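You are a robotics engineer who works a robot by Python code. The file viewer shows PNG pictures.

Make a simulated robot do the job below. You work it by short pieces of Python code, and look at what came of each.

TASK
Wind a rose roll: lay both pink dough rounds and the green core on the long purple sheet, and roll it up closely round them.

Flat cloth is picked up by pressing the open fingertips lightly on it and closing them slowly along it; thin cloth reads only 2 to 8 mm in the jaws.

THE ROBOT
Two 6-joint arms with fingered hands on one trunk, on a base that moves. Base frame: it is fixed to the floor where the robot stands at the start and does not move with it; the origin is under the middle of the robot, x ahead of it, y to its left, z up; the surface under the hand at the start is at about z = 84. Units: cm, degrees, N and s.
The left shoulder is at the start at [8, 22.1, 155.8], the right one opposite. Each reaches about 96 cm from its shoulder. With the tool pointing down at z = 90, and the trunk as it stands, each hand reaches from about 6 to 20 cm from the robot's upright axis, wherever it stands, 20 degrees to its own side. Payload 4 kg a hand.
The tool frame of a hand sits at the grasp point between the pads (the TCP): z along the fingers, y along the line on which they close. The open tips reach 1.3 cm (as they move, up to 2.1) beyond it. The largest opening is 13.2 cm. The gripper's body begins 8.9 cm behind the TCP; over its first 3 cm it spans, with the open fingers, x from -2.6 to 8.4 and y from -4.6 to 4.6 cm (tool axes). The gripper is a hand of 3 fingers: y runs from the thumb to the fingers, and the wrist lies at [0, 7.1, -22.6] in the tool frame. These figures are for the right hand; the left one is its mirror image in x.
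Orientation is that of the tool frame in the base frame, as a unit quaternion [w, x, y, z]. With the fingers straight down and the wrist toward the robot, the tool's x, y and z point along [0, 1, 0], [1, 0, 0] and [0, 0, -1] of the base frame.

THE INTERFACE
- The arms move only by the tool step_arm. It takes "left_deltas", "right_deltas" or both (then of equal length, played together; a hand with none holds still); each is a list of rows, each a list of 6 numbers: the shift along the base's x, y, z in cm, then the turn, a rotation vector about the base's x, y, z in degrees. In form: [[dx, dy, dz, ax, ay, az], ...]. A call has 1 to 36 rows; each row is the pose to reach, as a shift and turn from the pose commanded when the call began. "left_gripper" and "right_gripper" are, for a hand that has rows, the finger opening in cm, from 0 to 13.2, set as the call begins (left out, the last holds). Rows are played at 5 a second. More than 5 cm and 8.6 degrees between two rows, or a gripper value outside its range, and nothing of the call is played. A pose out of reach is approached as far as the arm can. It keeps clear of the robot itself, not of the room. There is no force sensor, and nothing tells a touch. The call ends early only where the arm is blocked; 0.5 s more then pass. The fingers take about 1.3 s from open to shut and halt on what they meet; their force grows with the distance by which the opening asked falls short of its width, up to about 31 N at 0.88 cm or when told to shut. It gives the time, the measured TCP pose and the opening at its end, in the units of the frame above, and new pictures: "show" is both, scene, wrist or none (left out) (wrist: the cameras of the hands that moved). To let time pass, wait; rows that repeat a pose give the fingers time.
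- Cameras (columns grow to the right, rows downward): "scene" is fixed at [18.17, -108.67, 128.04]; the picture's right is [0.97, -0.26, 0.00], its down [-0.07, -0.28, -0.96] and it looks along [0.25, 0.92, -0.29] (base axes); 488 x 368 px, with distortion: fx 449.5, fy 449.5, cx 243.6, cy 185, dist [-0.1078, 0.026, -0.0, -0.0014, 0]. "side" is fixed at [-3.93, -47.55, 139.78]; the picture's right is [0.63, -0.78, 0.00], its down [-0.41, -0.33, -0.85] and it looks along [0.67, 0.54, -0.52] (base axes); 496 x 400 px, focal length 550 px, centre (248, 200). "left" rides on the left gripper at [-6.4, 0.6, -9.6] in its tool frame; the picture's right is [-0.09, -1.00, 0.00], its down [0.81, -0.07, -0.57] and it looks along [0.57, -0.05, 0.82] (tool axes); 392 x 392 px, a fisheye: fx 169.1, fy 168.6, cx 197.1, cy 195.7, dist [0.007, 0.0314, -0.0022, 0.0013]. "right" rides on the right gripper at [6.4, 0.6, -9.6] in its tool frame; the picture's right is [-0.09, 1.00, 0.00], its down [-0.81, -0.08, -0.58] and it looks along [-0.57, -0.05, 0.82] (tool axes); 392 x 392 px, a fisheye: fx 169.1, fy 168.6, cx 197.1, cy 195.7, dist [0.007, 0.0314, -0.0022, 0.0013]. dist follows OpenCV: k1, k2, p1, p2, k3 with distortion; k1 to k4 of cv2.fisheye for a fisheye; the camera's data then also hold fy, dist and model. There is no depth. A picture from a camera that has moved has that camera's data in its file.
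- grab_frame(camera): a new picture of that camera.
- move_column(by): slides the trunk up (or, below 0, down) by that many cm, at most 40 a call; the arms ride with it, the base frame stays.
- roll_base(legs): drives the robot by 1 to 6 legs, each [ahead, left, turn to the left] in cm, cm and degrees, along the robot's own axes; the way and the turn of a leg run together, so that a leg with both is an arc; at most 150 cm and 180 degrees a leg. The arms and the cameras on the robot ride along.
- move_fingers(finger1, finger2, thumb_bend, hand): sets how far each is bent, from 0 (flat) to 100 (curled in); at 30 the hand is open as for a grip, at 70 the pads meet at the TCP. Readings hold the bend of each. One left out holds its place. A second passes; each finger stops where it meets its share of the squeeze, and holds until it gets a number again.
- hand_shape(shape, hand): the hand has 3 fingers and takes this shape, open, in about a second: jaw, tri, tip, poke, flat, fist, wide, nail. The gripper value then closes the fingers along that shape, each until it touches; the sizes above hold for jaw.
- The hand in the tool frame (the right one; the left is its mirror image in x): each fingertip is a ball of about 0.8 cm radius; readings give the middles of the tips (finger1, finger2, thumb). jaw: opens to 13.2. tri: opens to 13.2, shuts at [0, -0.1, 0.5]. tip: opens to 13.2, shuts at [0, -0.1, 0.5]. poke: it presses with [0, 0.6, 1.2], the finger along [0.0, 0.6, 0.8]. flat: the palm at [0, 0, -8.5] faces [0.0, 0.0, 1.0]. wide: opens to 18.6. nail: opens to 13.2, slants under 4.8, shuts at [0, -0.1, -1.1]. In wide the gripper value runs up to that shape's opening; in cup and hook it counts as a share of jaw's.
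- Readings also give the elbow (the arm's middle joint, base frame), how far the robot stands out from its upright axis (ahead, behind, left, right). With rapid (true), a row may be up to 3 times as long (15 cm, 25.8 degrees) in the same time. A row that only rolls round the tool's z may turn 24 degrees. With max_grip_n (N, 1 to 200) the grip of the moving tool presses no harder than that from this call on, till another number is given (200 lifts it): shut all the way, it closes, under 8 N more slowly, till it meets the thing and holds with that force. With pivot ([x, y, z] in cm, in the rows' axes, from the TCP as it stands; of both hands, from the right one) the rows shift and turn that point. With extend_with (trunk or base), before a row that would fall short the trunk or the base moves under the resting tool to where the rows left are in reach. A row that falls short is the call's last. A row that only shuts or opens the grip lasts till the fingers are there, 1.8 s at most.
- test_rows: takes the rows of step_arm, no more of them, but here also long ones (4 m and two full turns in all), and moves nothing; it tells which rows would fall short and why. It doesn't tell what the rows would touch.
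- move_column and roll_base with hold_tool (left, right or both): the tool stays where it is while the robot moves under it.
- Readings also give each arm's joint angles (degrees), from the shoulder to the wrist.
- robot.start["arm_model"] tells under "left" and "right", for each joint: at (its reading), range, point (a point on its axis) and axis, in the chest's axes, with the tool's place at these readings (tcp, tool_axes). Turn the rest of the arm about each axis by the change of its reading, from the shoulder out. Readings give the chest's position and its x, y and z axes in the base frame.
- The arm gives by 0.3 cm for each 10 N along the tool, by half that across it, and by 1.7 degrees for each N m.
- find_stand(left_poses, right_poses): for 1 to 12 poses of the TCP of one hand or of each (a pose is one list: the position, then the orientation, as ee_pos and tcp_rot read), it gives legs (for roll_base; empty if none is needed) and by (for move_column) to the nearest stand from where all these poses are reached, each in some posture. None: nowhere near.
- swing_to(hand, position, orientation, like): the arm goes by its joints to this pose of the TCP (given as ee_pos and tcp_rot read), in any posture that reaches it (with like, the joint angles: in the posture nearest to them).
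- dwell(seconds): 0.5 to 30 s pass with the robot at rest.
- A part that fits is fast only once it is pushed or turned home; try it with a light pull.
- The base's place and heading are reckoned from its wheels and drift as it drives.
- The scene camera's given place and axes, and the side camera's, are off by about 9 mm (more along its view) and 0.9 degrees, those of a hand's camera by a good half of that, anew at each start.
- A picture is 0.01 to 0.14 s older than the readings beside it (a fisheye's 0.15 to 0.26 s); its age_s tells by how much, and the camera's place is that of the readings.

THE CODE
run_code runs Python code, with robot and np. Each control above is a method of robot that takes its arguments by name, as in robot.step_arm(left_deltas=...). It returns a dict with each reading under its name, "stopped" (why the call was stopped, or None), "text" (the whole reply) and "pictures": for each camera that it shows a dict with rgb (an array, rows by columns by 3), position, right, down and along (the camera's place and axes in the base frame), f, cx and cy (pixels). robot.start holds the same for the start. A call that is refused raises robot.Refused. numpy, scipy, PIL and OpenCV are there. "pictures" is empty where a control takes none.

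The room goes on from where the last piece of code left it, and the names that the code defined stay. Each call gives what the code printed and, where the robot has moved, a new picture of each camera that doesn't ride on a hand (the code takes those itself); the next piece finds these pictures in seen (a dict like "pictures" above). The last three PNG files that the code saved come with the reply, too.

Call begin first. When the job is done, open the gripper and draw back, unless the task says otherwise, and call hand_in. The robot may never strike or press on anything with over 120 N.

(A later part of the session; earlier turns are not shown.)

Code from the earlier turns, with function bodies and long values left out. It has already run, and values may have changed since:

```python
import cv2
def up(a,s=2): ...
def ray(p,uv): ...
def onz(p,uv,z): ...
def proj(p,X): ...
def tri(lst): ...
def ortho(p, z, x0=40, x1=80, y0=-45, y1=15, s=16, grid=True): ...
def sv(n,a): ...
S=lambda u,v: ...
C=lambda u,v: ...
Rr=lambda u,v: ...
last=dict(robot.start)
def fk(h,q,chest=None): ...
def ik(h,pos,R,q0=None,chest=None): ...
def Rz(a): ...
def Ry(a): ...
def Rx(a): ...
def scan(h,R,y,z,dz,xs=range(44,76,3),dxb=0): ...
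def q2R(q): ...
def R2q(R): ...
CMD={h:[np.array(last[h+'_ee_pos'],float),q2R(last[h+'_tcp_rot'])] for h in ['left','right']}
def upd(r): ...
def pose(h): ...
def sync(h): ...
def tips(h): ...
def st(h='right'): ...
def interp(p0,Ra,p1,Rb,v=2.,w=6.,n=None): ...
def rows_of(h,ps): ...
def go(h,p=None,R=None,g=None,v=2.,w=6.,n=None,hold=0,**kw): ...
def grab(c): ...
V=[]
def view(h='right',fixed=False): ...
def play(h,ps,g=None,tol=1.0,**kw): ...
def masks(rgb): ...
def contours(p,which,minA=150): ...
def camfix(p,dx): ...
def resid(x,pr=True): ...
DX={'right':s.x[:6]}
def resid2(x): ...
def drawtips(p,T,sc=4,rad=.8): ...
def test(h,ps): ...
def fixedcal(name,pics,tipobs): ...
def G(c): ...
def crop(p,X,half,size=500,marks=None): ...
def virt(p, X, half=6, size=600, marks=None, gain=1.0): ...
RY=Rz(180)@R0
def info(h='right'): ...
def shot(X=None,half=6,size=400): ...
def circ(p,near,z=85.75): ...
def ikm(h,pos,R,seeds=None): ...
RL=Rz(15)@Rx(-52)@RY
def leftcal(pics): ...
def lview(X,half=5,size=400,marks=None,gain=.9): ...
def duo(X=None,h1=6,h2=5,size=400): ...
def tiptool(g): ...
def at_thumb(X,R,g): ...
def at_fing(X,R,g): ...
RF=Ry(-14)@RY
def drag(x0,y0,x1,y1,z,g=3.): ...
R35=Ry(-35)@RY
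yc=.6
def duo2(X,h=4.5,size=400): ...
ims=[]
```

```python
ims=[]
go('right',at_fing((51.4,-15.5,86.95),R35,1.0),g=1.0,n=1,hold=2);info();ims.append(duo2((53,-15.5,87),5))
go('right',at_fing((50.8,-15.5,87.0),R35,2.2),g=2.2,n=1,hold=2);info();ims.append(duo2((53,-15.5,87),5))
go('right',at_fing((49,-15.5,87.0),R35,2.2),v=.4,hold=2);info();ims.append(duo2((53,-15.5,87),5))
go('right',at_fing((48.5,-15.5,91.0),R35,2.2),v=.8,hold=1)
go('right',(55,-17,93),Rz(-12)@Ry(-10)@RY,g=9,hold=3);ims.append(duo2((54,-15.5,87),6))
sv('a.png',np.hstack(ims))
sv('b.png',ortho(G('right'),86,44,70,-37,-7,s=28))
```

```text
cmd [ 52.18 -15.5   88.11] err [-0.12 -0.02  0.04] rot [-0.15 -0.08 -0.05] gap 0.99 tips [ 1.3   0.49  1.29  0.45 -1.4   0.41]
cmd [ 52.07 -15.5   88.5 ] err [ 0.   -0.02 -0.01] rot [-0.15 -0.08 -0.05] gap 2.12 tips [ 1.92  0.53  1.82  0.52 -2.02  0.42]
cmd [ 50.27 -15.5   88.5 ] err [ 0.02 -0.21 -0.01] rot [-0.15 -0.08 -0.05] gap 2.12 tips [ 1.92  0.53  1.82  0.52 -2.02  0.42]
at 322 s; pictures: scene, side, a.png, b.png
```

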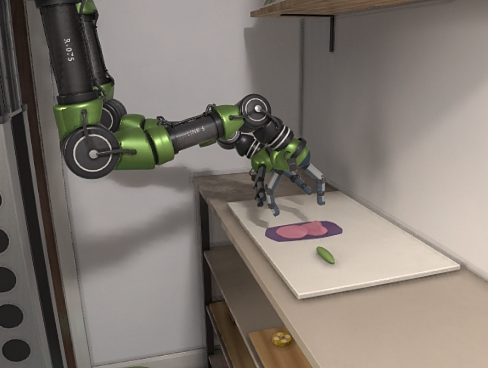

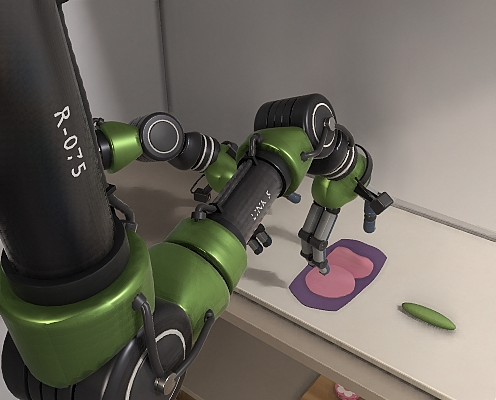

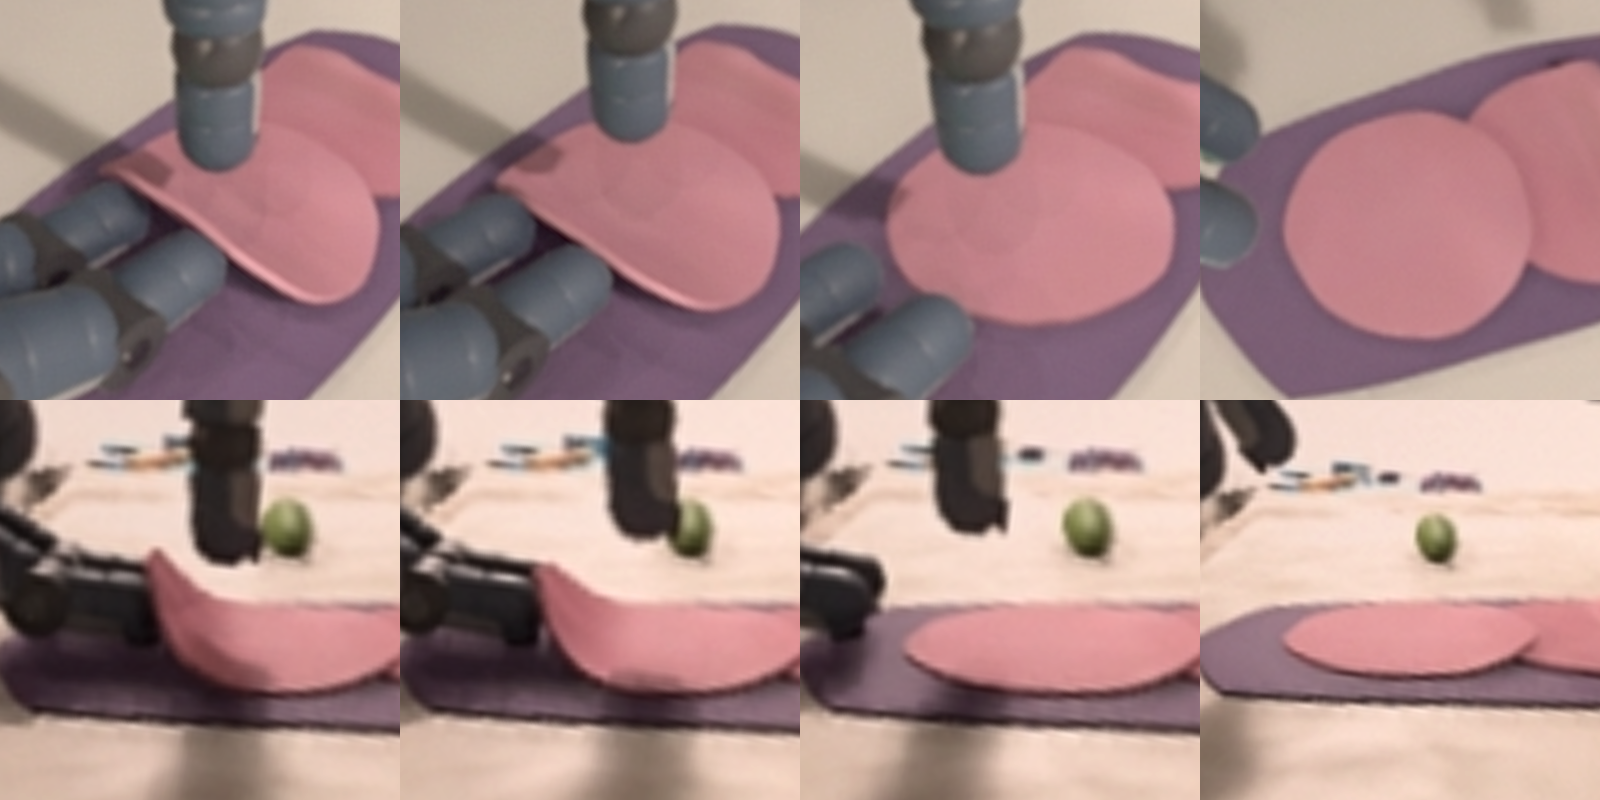

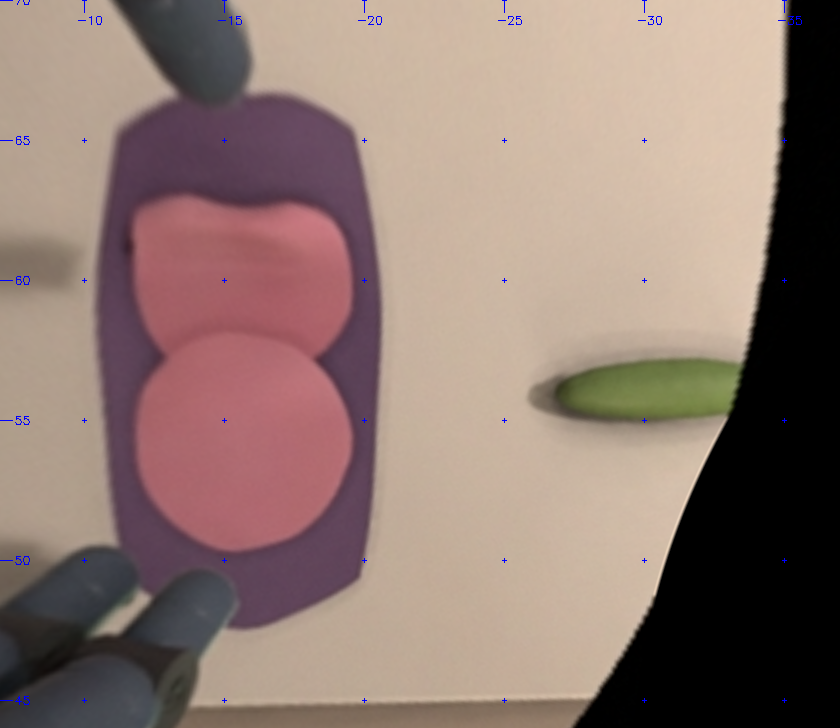

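```python
go('left',(53,-3.5,91.2),Rz(18)@Rx(-52)@RY,hold=1)
go('right',(52,-15.6,91),RF,g=3,hold=3)
drag(49.3,-15.55,45.35,-15.55,86.28)
go('right',(51,-16.5,93),Rz(-8)@Ry(-10)@RY,g=11,hold=3)
sv('b.png',ortho(G('right'),85.8,39,68,-27,-5,s=28))
sv('a.png',lview((51,-15.5,86.5),11,1000)[300:700])
```

```text
cmd [ 51.41 -15.55  87.32] err [-0.08 -0.05  0.17] rot [ 0.06 -0.05  0.17] gap 3.09 tips [ 2.33  0.56  2.24  0.53 -2.43  0.37]
cmd [ 47.46 -15.55  87.32] err [0.03 0.02 0.16] rot [ 0.06 -0.05  0.17] gap 3.01 tips [ 2.43  0.58  2.29  0.6  -2.43  0.37]
at 334 s; pictures: scene, side, b.png, a.png
```

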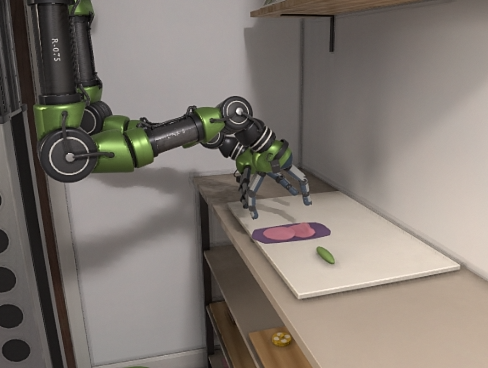

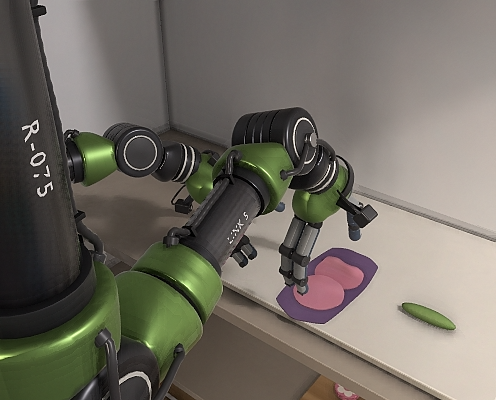

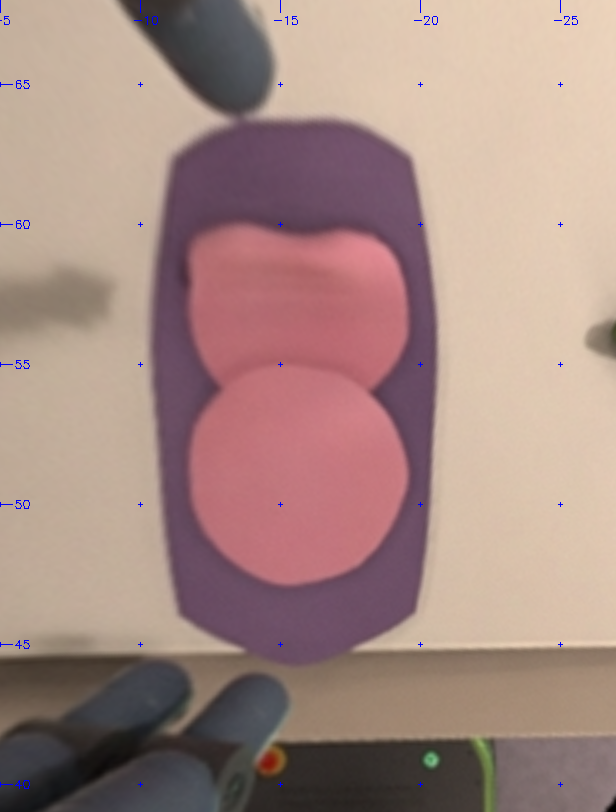

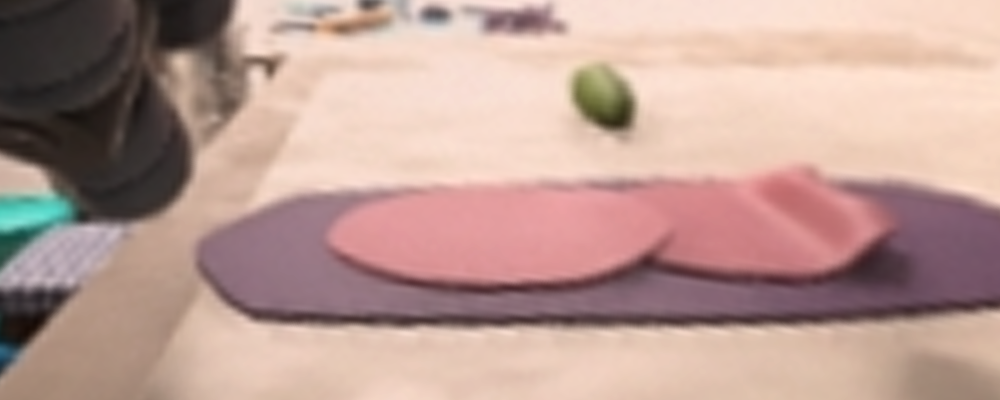

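```python
RT=Rz(-5)@Ry(13)@RY;g=6.
ps=[(at_thumb((62,-15.55,90),RT,g),RT),(at_thumb((62,-15.55,86.3),RT,g),RT),(at_thumb((59.6,-15.55,86.3),RT,g),RT)]
t=test('right',ps);print(t)
if 'every row' in t:
    go('right',*ps[0],g=g,hold=3)
    go('right',at_thumb((62,-15.55,87.2),RT,g),v=.8)
    go('right',*ps[1],v=.3,hold=2);info();print(tips('right'))
    go('right',at_thumb((60,-15.55,86.3),RT,g),v=.2,hold=2);info()
    sv('a.png',lview((51,-15.5,86.5),12,1000)[300:700])
    go('right',CMD['right'][0]+[0,0,3],v=.5)
    go('right',(50,-16.5,93),Rz(-8)@Ry(-10)@RY,g=12,hold=3)
    sv('b.png',ortho(G('right'),85.8,39,68,-27,-5,s=28))
```

```text
every row is in reach
right fingertips at the last pose, as now bent (base frame): [[49.6, -15.9, 88.5], [49.8, -13.5, 88.5], [61.9, -15.7, 85.8]]
cmd [ 58.3  -15.23  87.57] err [ 0.08 -0.13  0.3 ] rot [ 0.22 -0.33 -0.09] gap 5.95 tips [ 3.81  0.52  3.8   0.46 -3.91  0.33]
[[ 54.45 -16.25  88.19]
 [ 54.7  -13.76  88.26]
 [ 62.12 -15.6   86.69]]
cmd [ 56.3  -15.23  87.57] err [ 0.27 -0.08  0.25] rot [ 0.36 -0.67 -0.18] gap 5.96 tips [ 3.81  0.52  3.8   0.46 -3.91  0.33]
at 345 s; pictures: scene, side, a.png, b.png
```

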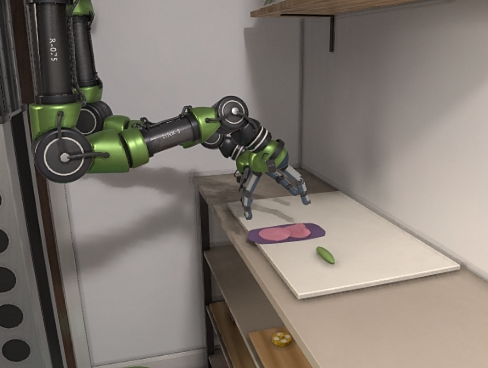

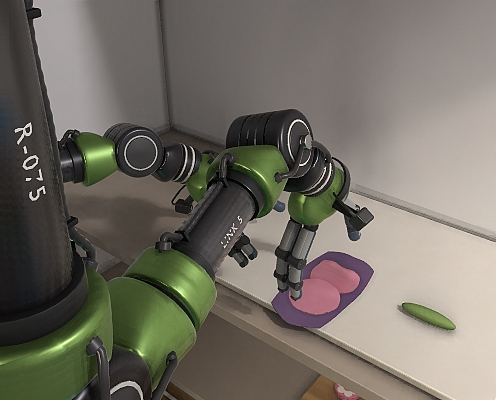

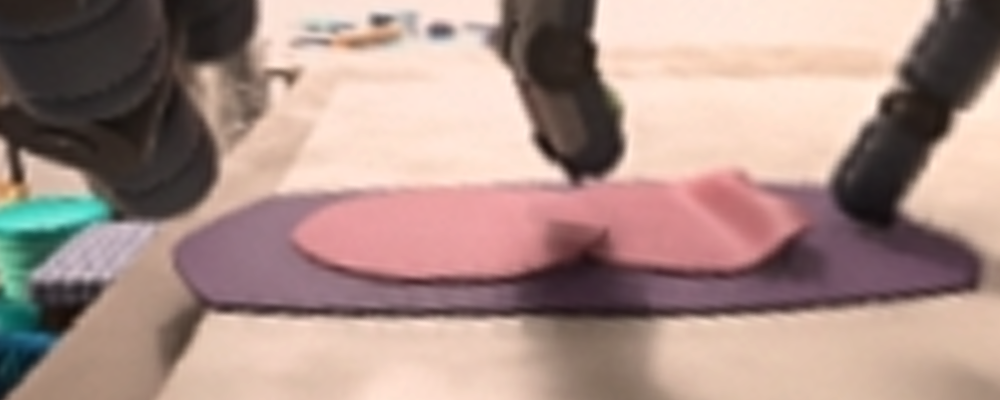

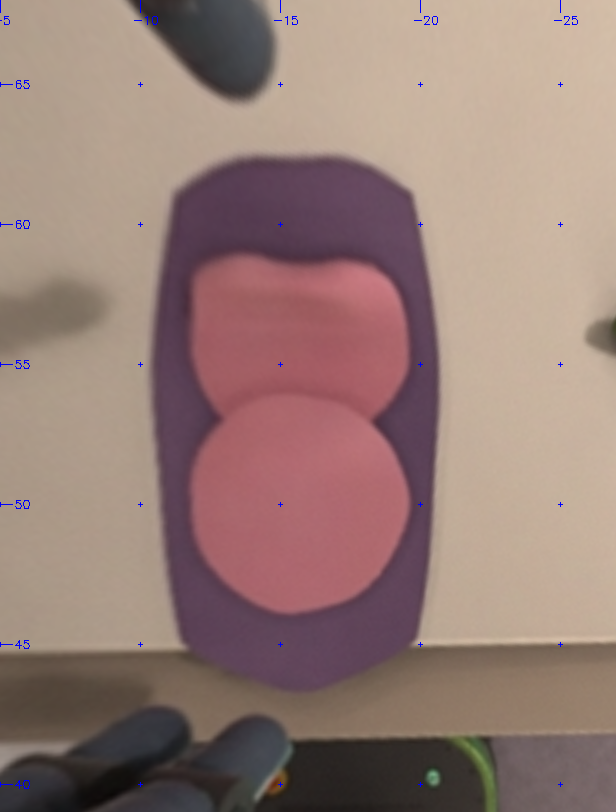

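```python
g=6.
go('right',at_thumb((61.1,-15.55,90),RT,g),RT,g=g,hold=3)
go('right',at_thumb((61.1,-15.55,87.2),RT,g),v=.8)
go('right',at_thumb((61.1,-15.55,86.3),RT,g),v=.3,hold=2);info()
go('right',at_thumb((59.5,-15.55,86.3),RT,g),v=.2,hold=2);info()
go('right',CMD['right'][0]+[0,0,3],v=.5)
go('right',(50,-16.5,93),Rz(-8)@Ry(-10)@RY,g=12,hold=3)
sv('b.png',ortho(G('right'),85.8,39,68,-27,-5,s=28))
# core from earlier views
def coreinfo(p,z):
    c=contours(p,2,40)
    c=[onz(p,k,z) for k in c];c=[k for k in c if 40<k[:,0].mean()<70 and -40<k[:,1].mean()<-5]
    if not c: return None
    (cx,cy),(a,b),ang=cv2.fitEllipse(c[0][:,:2].astype(np.float32));return np.array([cx,cy,a,b,ang])
for z in [86.3,86.5,86.7]:
    print(z,[coreinfo(camfix(V[i]['p'],DX['right']),z) for i in [0,4,5,6,7]])
RC=Ry(-15)@RY
for R in [RY,RC,Ry(-25)@RY]:
    print([ (lambda a:(a[0].round(0),round(a[1],1)))(ik('right',np.array(p),R,last['right_joint angles'])) for p in [(56.3,-31,87.),(56.3,-31,91.),(47.5,-15.5,87.3)]])
```

```text
cmd [ 57.4  -15.23  87.57] err [0.12 0.08 0.18] rot [ 0.14 -0.25 -0.15] gap 5.94 tips [ 3.79  0.48  3.81  0.57 -3.9   0.41]
cmd [ 55.8  -15.23  87.57] err [ 0.22 -0.08  0.2 ] rot [ 0.2  -0.66 -0.16] gap 5.93 tips [ 3.79  0.48  3.81  0.57 -3.9   0.41]
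86.3 [array([ 56.01, -31.04,   1.91,   7.78, 179.71]), array([ 56.19, -30.84,   1.85,   7.74,   1.88]), array([ 56.14, -30.71,   1.91,   7.78,   1.25]), array([ 56.09, -30.63,   1.94,   7.79,   1.07]), array([ 56.11, -30.74,   1.93,   7.84,   0.76])]
86.5 [array([ 56.07, -30.87,   1.89,   7.7 , 179.71]), array([ 56.15, -30.63,   1.83,   7.65,   1.88]), array([ 56.13, -30.63,   1.89,   7.7 ,   1.25]), array([ 56.07, -30.63,   1.92,   7.71,   1.07]), array([ 56.12, -30.65,   1.9 ,   7.75,   0.76])]
86.7 [array([ 56.12, -30.7 ,   1.87,   7.61, 179.71]), array([ 56.1 , -30.42,   1.81,   7.57,   1.88]), array([ 56.11, -30.55,   1.87,   7.62,   1.25]), array([ 56.05, -30.63,   1.9 ,   7.62,   1.07]), array([ 56.12, -30.56,   1.88,   7.66,   0.76])]
[(array([   6.,    5.,    0.,   88.,  -10.,  -52., -172.]), np.float64(4.2)), (array([   6.,    5.,    0.,   94.,  -10.,  -58., -172.]), np.float64(4.5)), (array([ -11.,   -7.,    0.,  103.,   -9.,  -57., -167.]), np.float64(0.0))]
[(array([   6.,   -3.,    0.,   93.,  -11.,  -33., -172.]), np.float64(3.7)), (array([   6.,   -3.,    0.,  100.,  -11.,  -40., -172.]), np.float64(3.9)), (array([ -14.,  -16.,    0.,  106.,  -18.,  -38., -158.]), np.float64(0.0))]
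[(array([   7.,   -7.,    0.,   93.,  -11.,  -19., -172.]), np.float64(3.3)), (array([   7.,   -8.,    0.,  100.,  -11.,  -26., -172.]), np.float64(3.5)), (array([ -15.,  -20.,    0.,  105.,  -34.,  -25., -142.]), np.float64(0.0))]
at 354 s; pictures: scene, side, b.png
```

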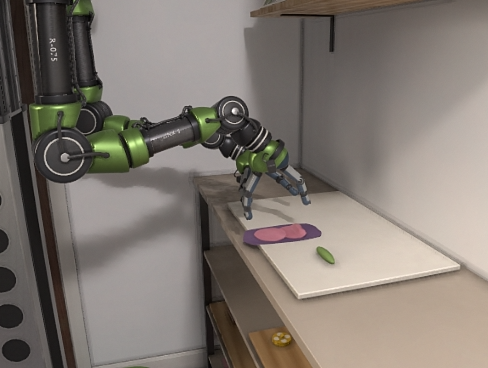

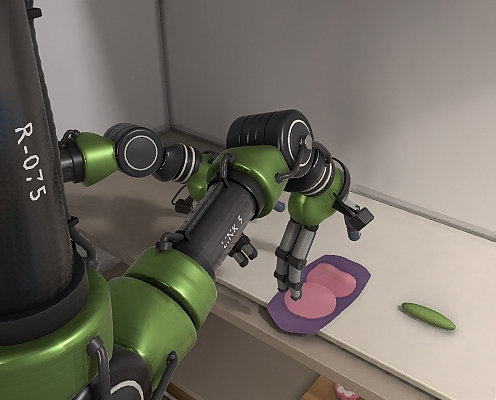

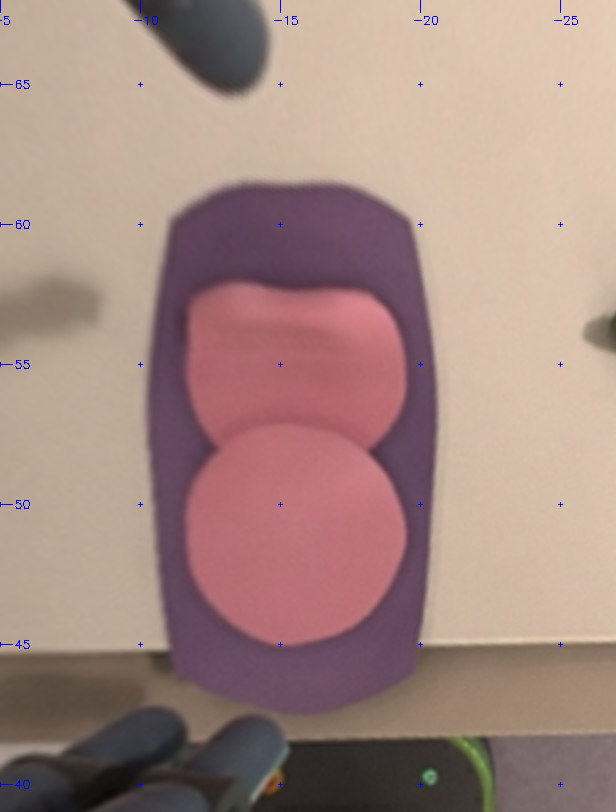

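```python
for yaw in [-8,-12,-15,-18]:
  for rx in [0,-4,-8]:
    R=Rz(yaw)@Rx(rx)@RY
    print(yaw,rx,[ (lambda a:(a[0].round(0)[4:],round(float(a[1]),1)))(ik('right',np.array(p),R,last['right_joint angles'])) for p in [(56.1,-30.6,87.),(56.1,-30.6,91.)]])
```

```text
-8 0 [(array([  -8.,  -53., -172.]), 2.0), (array([  -7.,  -60., -172.]), 2.2)]
-8 -4 [(array([ -11.,  -54., -172.]), 1.6), (array([ -11.,  -60., -172.]), 1.9)]
-8 -8 [(array([ -15.,  -54., -172.]), 1.2), (array([ -15.,  -60., -172.]), 1.5)]
-12 0 [(array([  -6.,  -54., -172.]), 1.0), (array([  -6.,  -61., -172.]), 1.1)]
-12 -4 [(array([ -10.,  -54., -172.]), 0.5), (array([ -10.,  -61., -172.]), 0.8)]
-12 -8 [(array([ -13.,  -55., -172.]), 0.1), (array([ -14.,  -61., -172.]), 0.5)]
-15 0 [(array([  -5.,  -54., -172.]), 0.2), (array([  -6.,  -61., -172.]), 0.3)]
-15 -4 [(array([ -10.,  -55., -171.]), 0.0), (array([  -9.,  -61., -172.]), 0.0)]
-15 -8 [(array([ -15.,  -55., -169.]), 0.0), (array([ -14.,  -62., -171.]), 0.0)]
-18 0 [(array([  -7.,  -55., -169.]), 0.0), (array([  -7.,  -61., -170.]), 0.0)]
-18 -4 [(array([ -13.,  -55., -167.]), 0.0), (array([ -12.,  -62., -168.]), 0.0)]
-18 -8 [(array([ -18.,  -56., -165.]), 0.0), (array([ -17.,  -63., -167.]), 0.0)]
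at 354 s; pictures: none, as the robot has not moved
```

```python
RK=Rz(-18)@Ry(0.8)@RY
ps=[(np.array([54,-24,93.]),Rz(-18)@Ry(-5)@RY),(np.array([56.1,-30.6,91.]),RK),(np.array([56.1,-30.6,87.1]),RK)]
t=test('right',ps);print(t)
if 'every row' in t:
    go('right',*ps[0],g=4.5);go('right',*ps[1],hold=3)
    print(coreinfo(G('right'),86.5))
    go('right',*ps[2],v=.6,hold=2);info()
    ims=[shot(None,6,400)]
    for g in [3,2.3]:
        go('right',g=g,hold=2,max_grip_n=4);info();ims.append(shot(None,6,400))
    go('right',g=0.8,hold=5,max_grip_n=4);info();ims.append(shot(None,6,400))
    sv('a.png',np.hstack(ims))
```

```text
every row is in reach
right fingertips at the last pose, as now bent (base frame): [[49.3, -29.7, 86.7], [50.0, -27.4, 86.7], [62.6, -32.7, 86.6]]
[ 56.1  -30.64   1.98   7.85   0.75]
cmd [ 56.1 -30.6  87.1] err [ 0.11 -0.04  0.06] rot [-0.12  0.04  0.02] gap 4.61 tips [ 3.04  0.48  3.01  0.53 -3.15  0.44]
cmd [ 56.1 -30.6  87.1] err [ 0.09 -0.03  0.05] rot [-0.12  0.04  0.18] gap 3.1 tips [ 2.32  0.47  2.32  0.47 -2.46  0.39]
cmd [ 56.1 -30.6  87.1] err [ 0.09 -0.03  0.05] rot [-0.12  0.04  0.18] gap 2.28 tips [ 1.92  0.59  1.94  0.56 -2.06  0.38]
cmd [ 56.1 -30.6  87.1] err [ 0.09 -0.03  0.06] rot [-0.12  0.04  0.18] gap 1.26 tips [ 1.16  0.46  1.28  0.38 -1.28  0.3 ]
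at 365 s; pictures: scene, side, a.png
```

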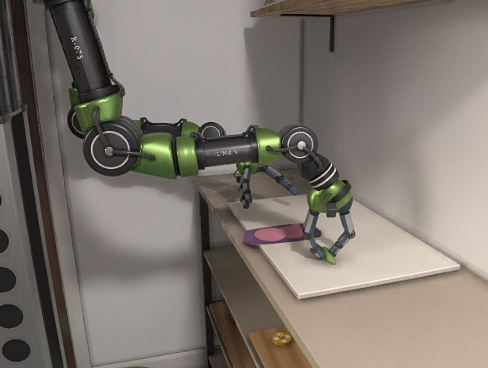

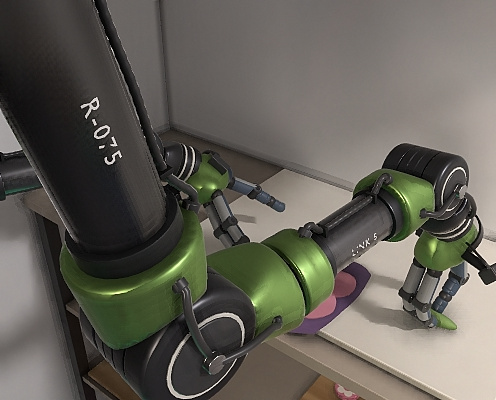

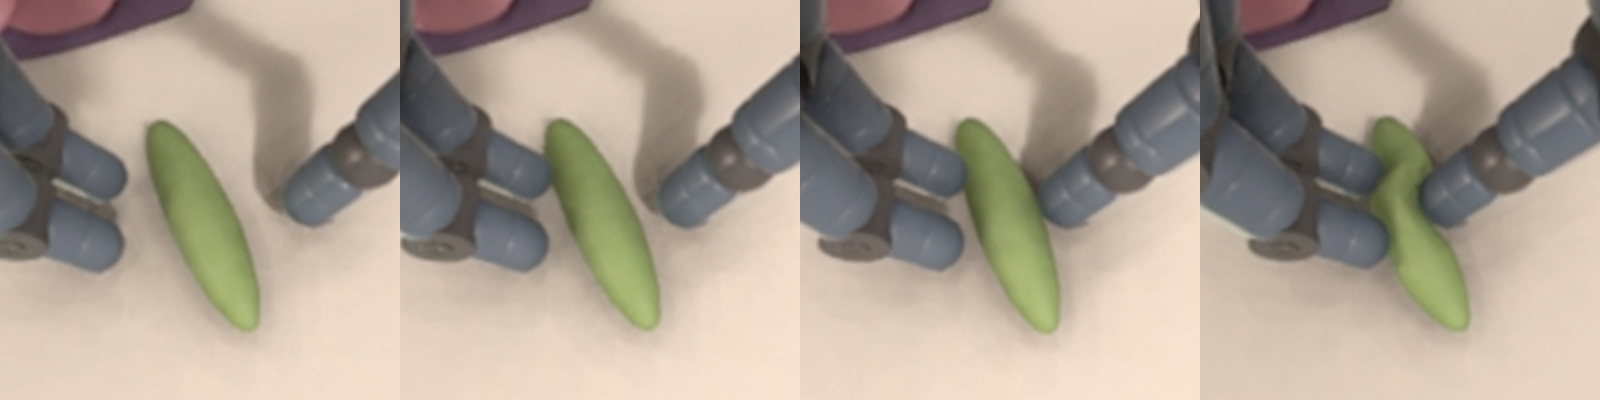

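```python
ims=[]
for g in [1.4,3.2]:
    go('right',g=g,hold=4);info();ims.append(shot(None,5,500))
robot.dwell(seconds=2);ims.append(shot(None,5,500))
print(coreinfo(G('right'),86.5))
sv('a.png',np.hstack(ims))
```

```text
cmd [ 56.1 -30.6  87.1] err [ 0.09 -0.03  0.05] rot [-0.12  0.04  0.18] gap 1.37 tips [ 1.45  0.59  1.53  0.47 -1.62  0.48]
cmd [ 56.1 -30.6  87.1] err [ 0.09 -0.03  0.05] rot [-0.12  0.04  0.18] gap 3.17 tips [ 2.42  0.55  2.41  0.52 -2.53  0.43]
[ 56.31 -30.69   2.04   8.14 171.27]
at 370 s; pictures: scene, side, a.png
```

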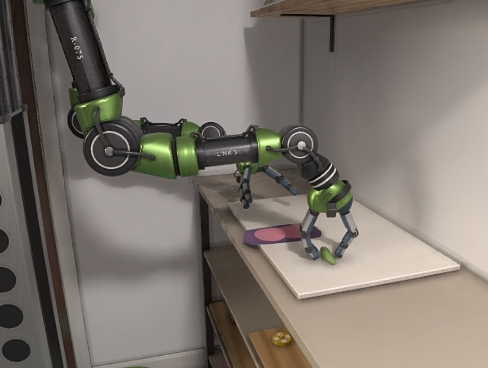

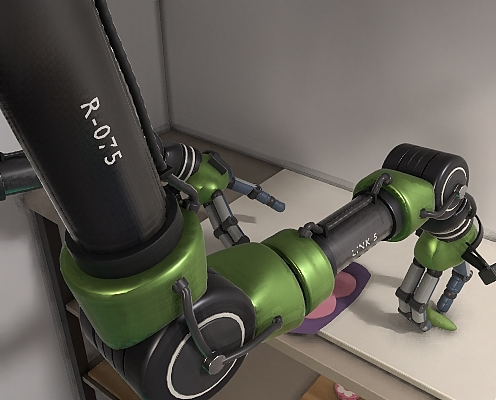

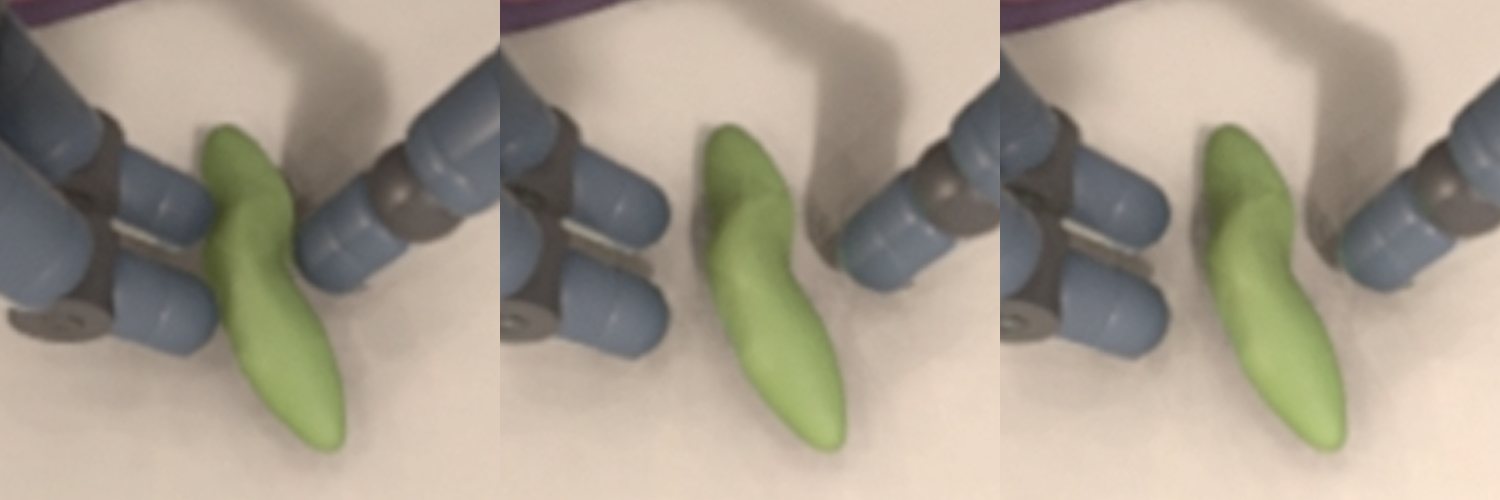

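```python
go('right',g=1.8,hold=3)
go('right',g=1.1,hold=4,max_grip_n=3);info()
ims=[shot(None,5,500)]
go('right',(56.1,-30.6,88.3),v=.25,hold=2);info();ims.append(shot(None,5,500))
go('right',(56.1,-30.6,90),v=.4,hold=2);info();ims.append(shot(None,5,500))
sv('a.png',np.hstack(ims))
```

```text
cmd [ 56.1 -30.6  87.1] err [ 0.09 -0.03  0.05] rot [-0.12  0.04  0.18] gap 1.29 tips [ 1.27  0.57  1.25  0.46 -1.27  0.29]
cmd [ 56.1 -30.6  88.3] err [ 0.03 -0.1   0.15] rot [-0.12  0.04  0.18] gap 1.28 tips [ 1.27  0.57  1.25  0.46 -1.27  0.29]
cmd [ 56.1 -30.6  90. ] err [0.04 0.09 0.02] rot [-0.05 -0.05  0.18] gap 1.28 tips [ 1.27  0.57  1.25  0.46 -1.27  0.29]
at 377 s; pictures: scene, side, a.png
```

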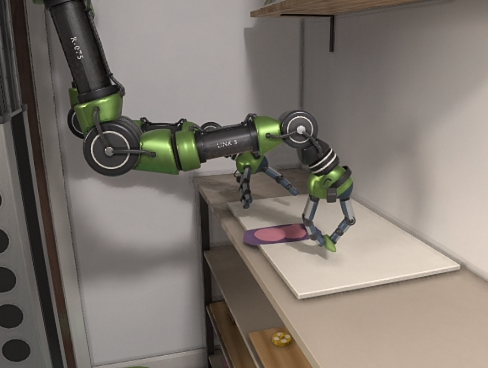

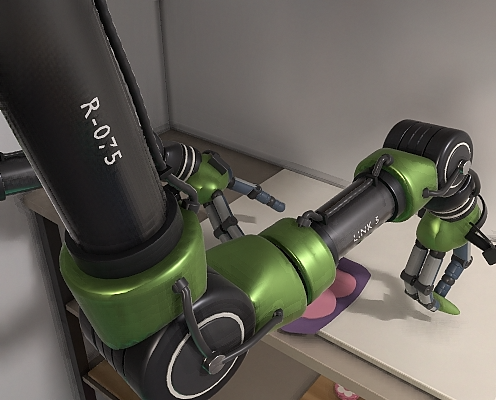

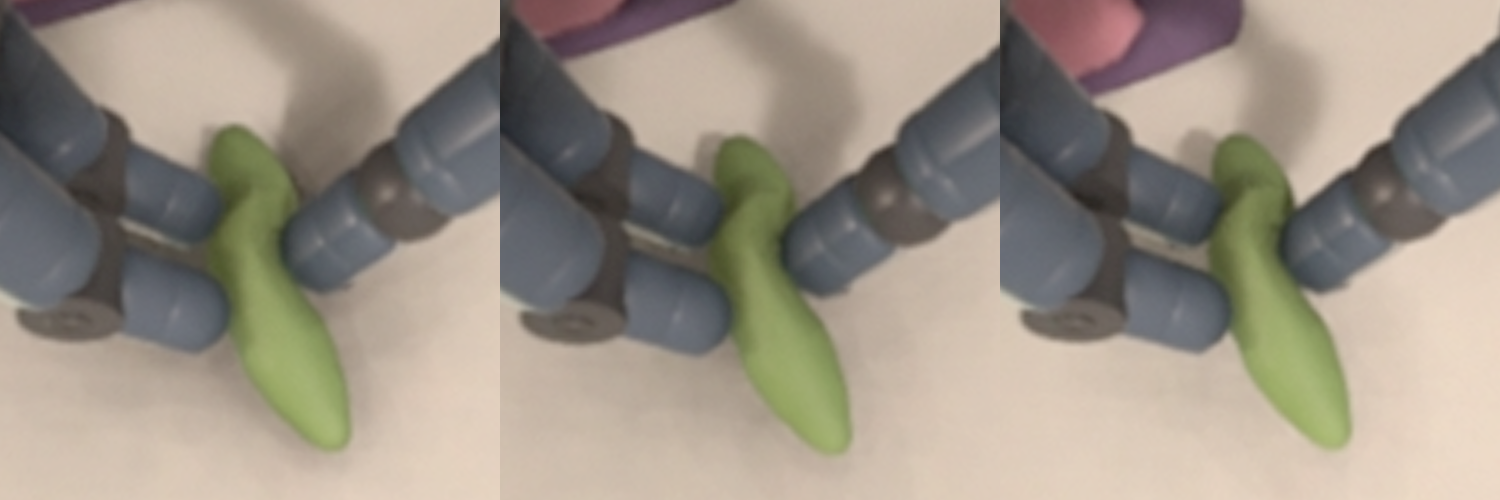

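```python
go('right',(55,-28,91),v=.8)
RK2=Rz(-8)@Ry(0.8)@RY
go('right',(48.6,-15.55,89.5),RK2,v=1.,w=2,hold=3);info()
pr=G('right');ci=coreinfo(pr,88.95);print(ci)
sv('b.png',ortho(pr,88.95,42,56,-23,-8,s=40))
sv('a.png',lview((49,-15.5,87.5),6,700))
```

```text
cmd [ 48.6  -15.55  89.5 ] err [0.   0.01 0.03] rot [-0.04  0.18  0.14] gap 1.27 tips [ 1.27  0.57  1.25  0.46 -1.27  0.29]
[ 48.73 -16.     1.83   7.54   0.61]
at 382 s; pictures: scene, side, b.png, a.png
```

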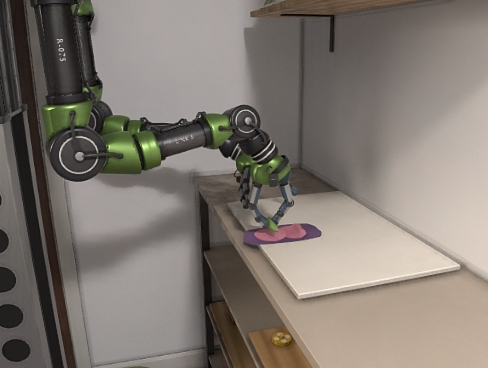

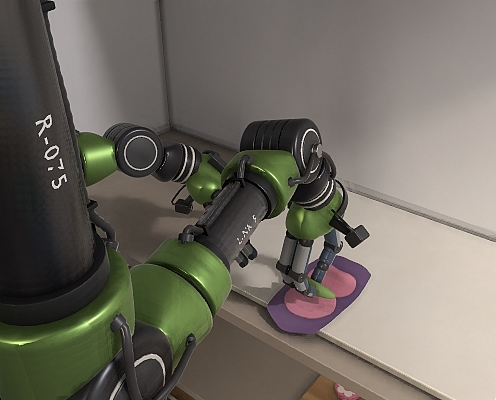

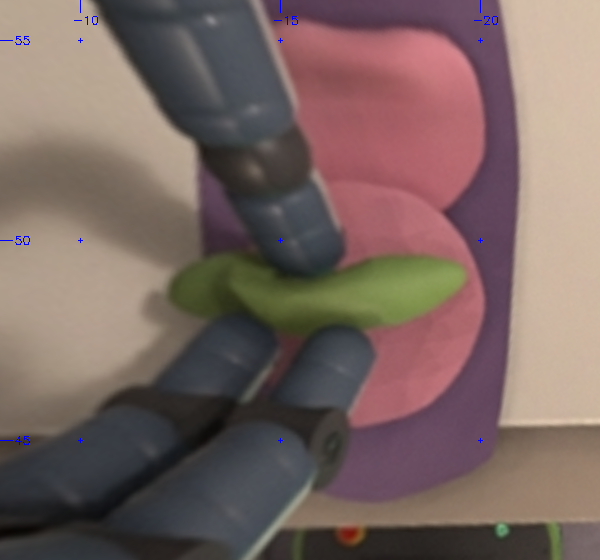

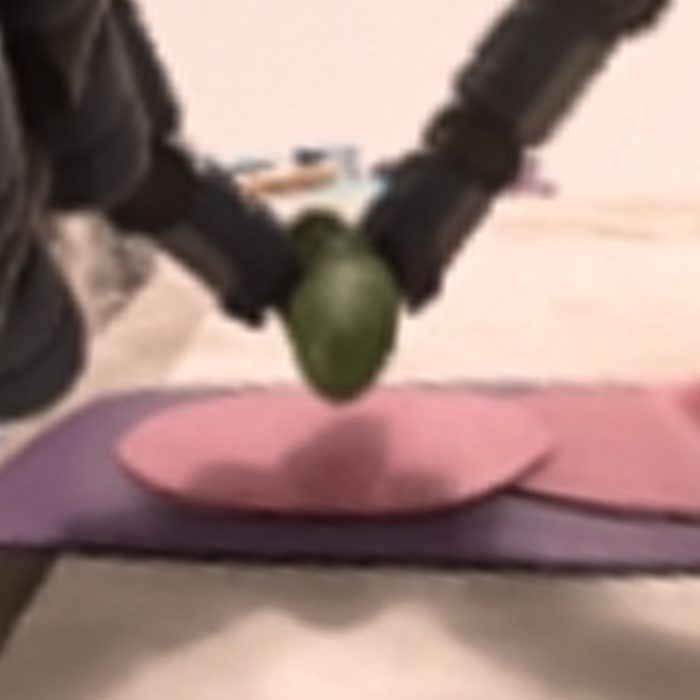

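```python
RK2=Rz(-10)@Ry(0.8)@RY
go('right',(48.6,-15.45,87.6),RK2,v=.3,hold=2);info()
ims=[duo2((48.7,-15.5,87),5)]
go('right',g=2.0,hold=3);ims.append(duo2((48.7,-15.5,87),5))
go('right',g=4,hold=3)
go('right',(48.6,-15.45,91),v=.7)
go('right',(50,-15.5,93),Rz(-3)@Ry(-10)@RY,g=12,hold=4);ims.append(duo2((48.7,-15.5,87),5))
pr=G('right');print(coreinfo(pr,87.0))
sv('a.png',np.hstack(ims))
sv('b.png',ortho(pr,86.2,39,64,-25,-6,s=32))
```

```text
cmd [ 48.6  -15.45  87.6 ] err [ 0.06 -0.02  0.  ] rot [-0.04  0.34  0.18] gap 1.27 tips [ 1.27  0.57  1.25  0.46 -1.27  0.29]
[ 48.47 -15.76   1.8    7.8  178.13]
at 390 s; pictures: scene, side, a.png, b.png
```

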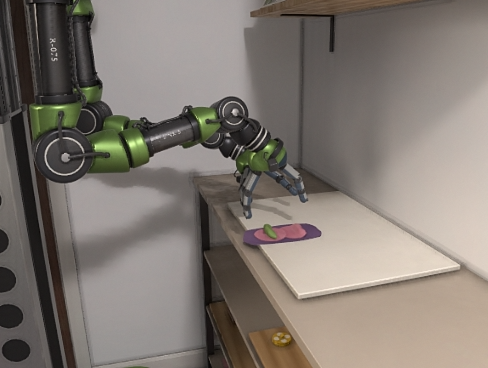

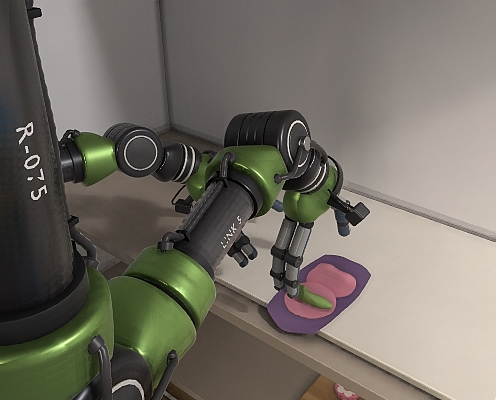

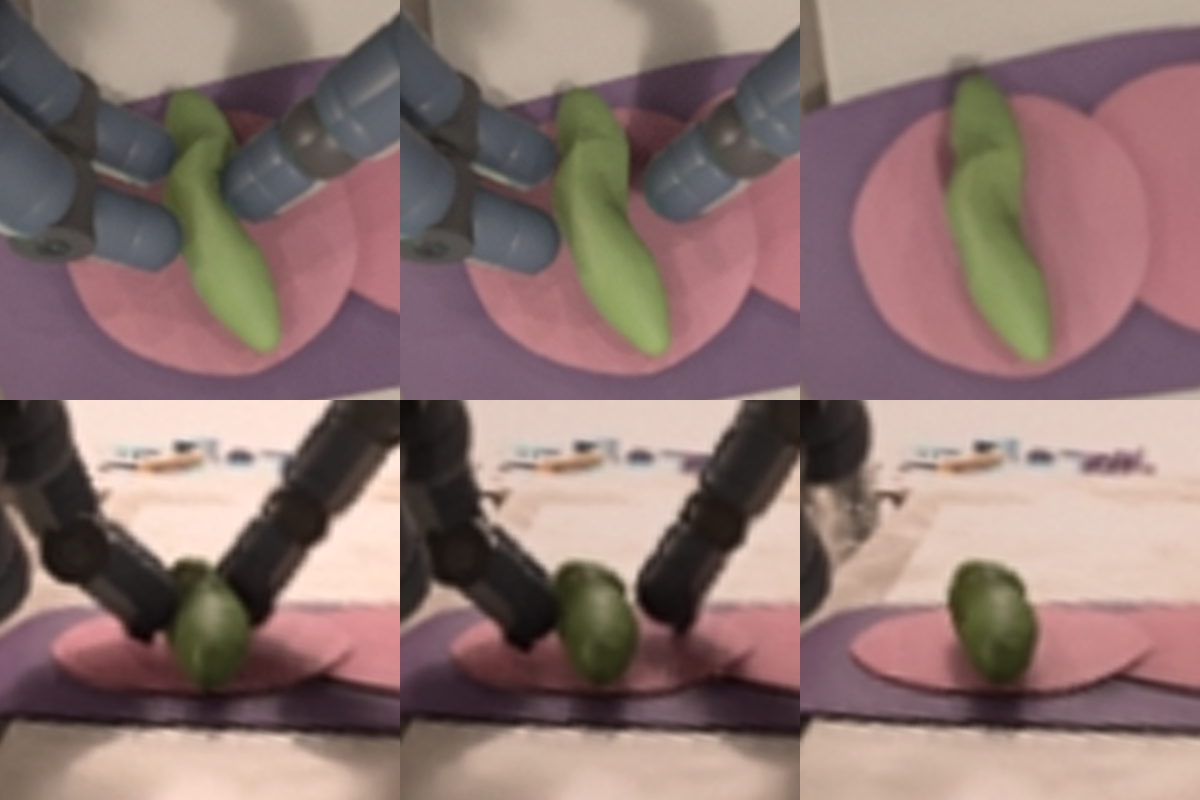

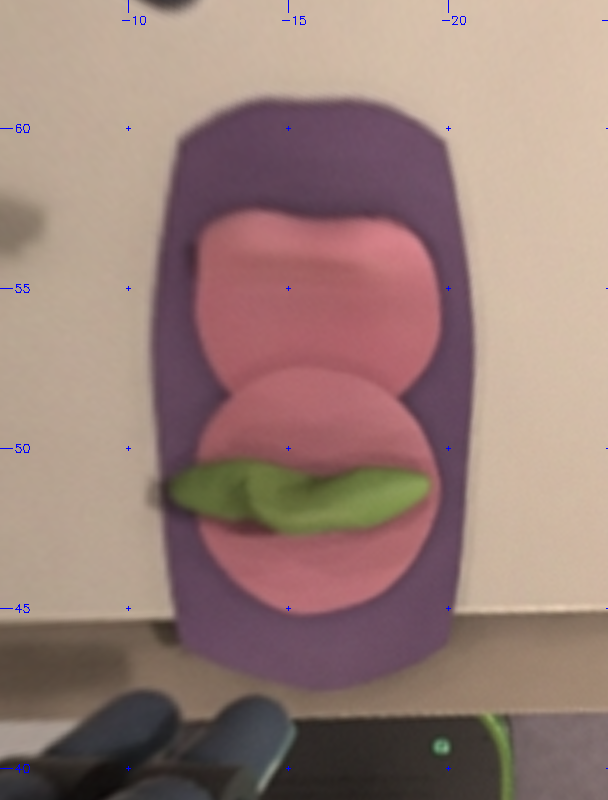

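```python
YC=-15.65
def ft(F,T,y=None,yaw=0):
    y=YC if y is None else y
    F=np.array(F,float);T=np.array(T,float);d=T-F;s=np.hypot(*d);g=np.sqrt(s*s-.01)-1.7
    a=-np.degrees(np.arctan2(d[1],d[0]))+np.degrees(.1/s)
    R=Rz(yaw)@Ry(a)@RY
    return at_fing((F[0],y,F[1]),R,g),R,g,a
def fa(F,a,g,y=None,yaw=0):
    R=Rz(yaw)@Ry(a)@RY
    return at_fing((F[0],YC if y is None else y,F[1]),R,g),R
q=last['right_joint angles']
for F,a,g in [((41,88),-40,5.5),((43.7,84.7),-40,5.5),((44.1,86.7),-10,5.5),((44.3,87),1,4.5),((45.3,88.2),15,3.5),((46.3,88.9),26,2.8),((47.4,88.9),35,1.9),((49,89),42,1.5),((52,89),42,1.5),((56,89),30,1.5),((62,89.5),10,1.5)]:
    p,R=fa(F,a,g);q,e=ik('right',p,R,q);print(F,a,q.round(0),round(e,2),p+R@tiptool(g)[2])
RL3=Rz(20)@Rx(-55)@RY
ps=[(np.array([52,-5,90.8]),RL3)]
t=test('left',ps);print(t)
if 'every row' in t:
    go('left',*ps[0],hold=2);st('left')
    upd(robot.hand_shape(shape='wide',hand='left'));st('left')
    sv('a.png',lview((49,-15.5,87),9,900)[200:700])
```

```text
(41, 88) -40 [-22. -31.   0. 110. -91. -22. -85.] 0.0 [ 46.45 -15.65  92.7 ]
(43.7, 84.7) -40 [ -19.  -25.    0.  101. -101.  -19.  -75.] 0.0 [ 49.15 -15.65  89.4 ]
(44.1, 86.7) -10 [ -12.  -13.    0.  107.  -13.  -45. -162.] 0.0 [ 51.17 -15.65  88.05]
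(44.3, 87) 1 [ -11.   -7.    0.  103.   -8.  -58. -167.] 0.0 [ 50.5  -15.65  86.99]
(45.3, 88.2) 15 [  -9.    2.    0.   96.   -4.  -74. -170.] 0.0 [ 50.35 -15.65  86.95]
(46.3, 88.9) 26 [  -8.   10.    0.   86.   -2.  -83. -172.] 0.0 [ 50.39 -15.65  87.02]
(47.4, 88.9) 35 [  -8.   17.    0.   75.   -1.  -88. -172.] 0.16 [ 50.41 -15.65  86.92]
(49, 89) 42 [  -7.   24.    0.   63.   -0.  -89. -172.] 0.34 [ 51.44 -15.65  86.93]
(52, 89) 42 [  -7.   31.    0.   53.   -0.  -85. -172.] 0.44 [ 54.44 -15.65  86.93]
(56, 89) 30 [  -7.   29.    0.   59.   -2.  -78. -172.] 0.35 [ 58.82 -15.65  87.49]
(62, 89.5) 10 [  -7.   24.    0.   69.   -4.  -63. -172.] 0.07 [ 65.17 -15.65  89.04]
every row is in reach
left fingertips at the last pose, as now bent (base frame): [[45.0, -7.3, 89.3], [45.4, -8.6, 91.3], [59.2, -2.9, 90.4]]
left t 390.4 pos [51.91 -5.01 90.57] err [-0.09 -0.01 -0.23] roterr [ 0.38  0.1  -0.01] gap 13.22 bend [30.0, 30.0, 26.0] q [ -22.   -7.    0.   92.    7.  -22. -122.]
   tips [44.92 -7.17 89.31] [45.35 -8.61 91.2 ] [59.07 -2.71 90.39]
left t 391.3 pos [51.9  -5.   90.56] err [-0.1   0.   -0.24] roterr [ 0.38  0.1  -0.01] gap 18.3 bend [3.0, 3.0, 27.0] q [ -22.   -7.    0.   92.    7.  -22. -122.]
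   tips [41.75 -6.87 90.28] [42.17 -8.21 92.21] [60.98 -0.68 91.26]
at 391 s; pictures: scene, side, a.png
```

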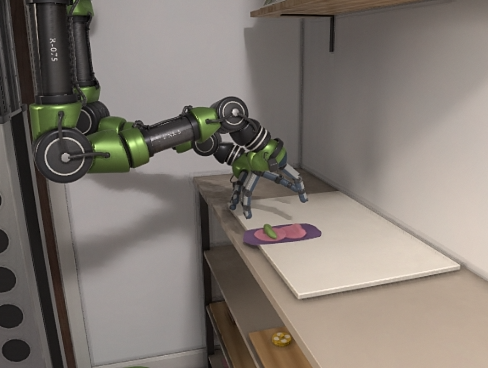

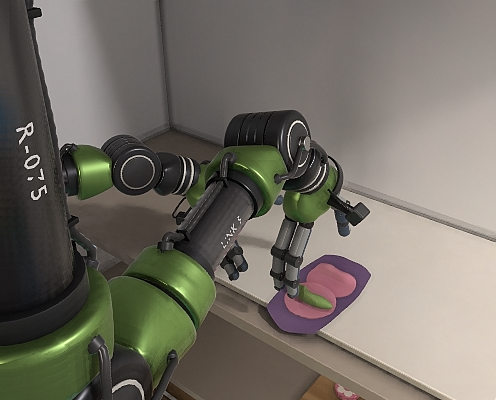

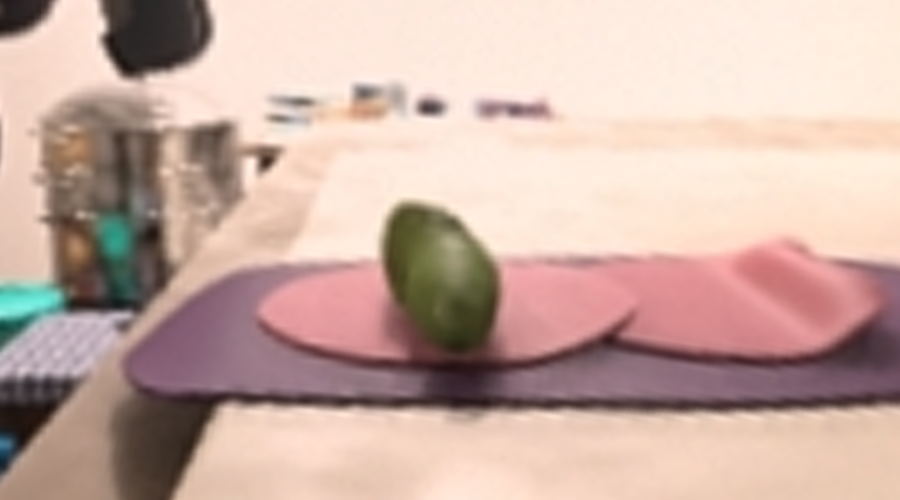

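```python
def mv(F,a,g,v=.4,w=3,hold=1,yaw=None,setg=True,**kw):
    if yaw is None: yaw=-np.clip((a-10)/25*3.5,0,3.5)
    p,R=fa(F,a,g,yaw=yaw)
    return go('right',p,R,g=g if setg else None,v=v,w=w,hold=hold,**kw)
def trio(X,h=4.5,size=400):
    X=np.array(X,float)
    return np.vstack([shot(X,h*1.25,size),lview(X+[0,0,0],h,size,gain=1.1)])
def rep():
    T=tips('right');print('F',T[:2].mean(0),'dF',T[1]-T[0],'T',T[2],'gap',last['right_finger_gap'],'err',pose('right')[0]-CMD['right'][0])
go('right',g=5.5,hold=3,max_grip_n=2)
mv((41.2,89),-40,5.5,v=1.2,w=4,hold=2);rep()
mv((41.2,85.5),-40,5.5,v=.6,hold=1);rep()
mv((41.2,84.8),-40,5.5,v=.3,hold=2);rep()
X=(46,-15.6,87)
ims=[trio(X,5.5)]
mv((43.7,84.75),-40,5.5,v=.3,hold=2);rep();ims.append(trio(X,5.5))
mv((43.8,85.7),-32,5.5,v=.3,hold=2);rep();ims.append(trio(X,5.5))
mv((44.2,86.5),-15,5.5,v=.3,hold=2);rep();ims.append(trio(X,5.5))
sv('a.png',np.hstack(ims))
```

```text
F [ 41.37 -15.69  88.9 ] dF [-0.23  2.37 -0.11] T [ 46.82 -15.63  93.71] gap 5.49 err [ 0.09 -0.01 -0.07]
F [ 41.21 -15.77  85.43] dF [-0.23  2.37 -0.11] T [ 46.66 -15.71  90.24] gap 5.49 err [-0.07 -0.09 -0.04]
F [ 41.21 -15.76  84.86] dF [-0.23  2.37 -0.11] T [ 46.66 -15.7   89.67] gap 5.49 err [-0.07 -0.08  0.09]
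F [ 43.72 -15.61  84.8 ] dF [ 0.01  2.4  -0.02] T [ 49.22 -15.57  89.54] gap 5.45 err [-0.02  0.05  0.02]
F [ 43.66 -15.61  85.63] dF [ 0.05  2.43 -0.04] T [ 49.89 -15.62  89.59] gap 5.53 err [-0.05  0.02 -0.08]
F [ 44.18 -15.61  86.53] dF [ 0.2   2.4  -0.05] T [ 51.22 -15.6   88.5 ] gap 5.49 err [-0.01  0.04 -0.  ]
at 405 s; pictures: scene, side, a.png
```

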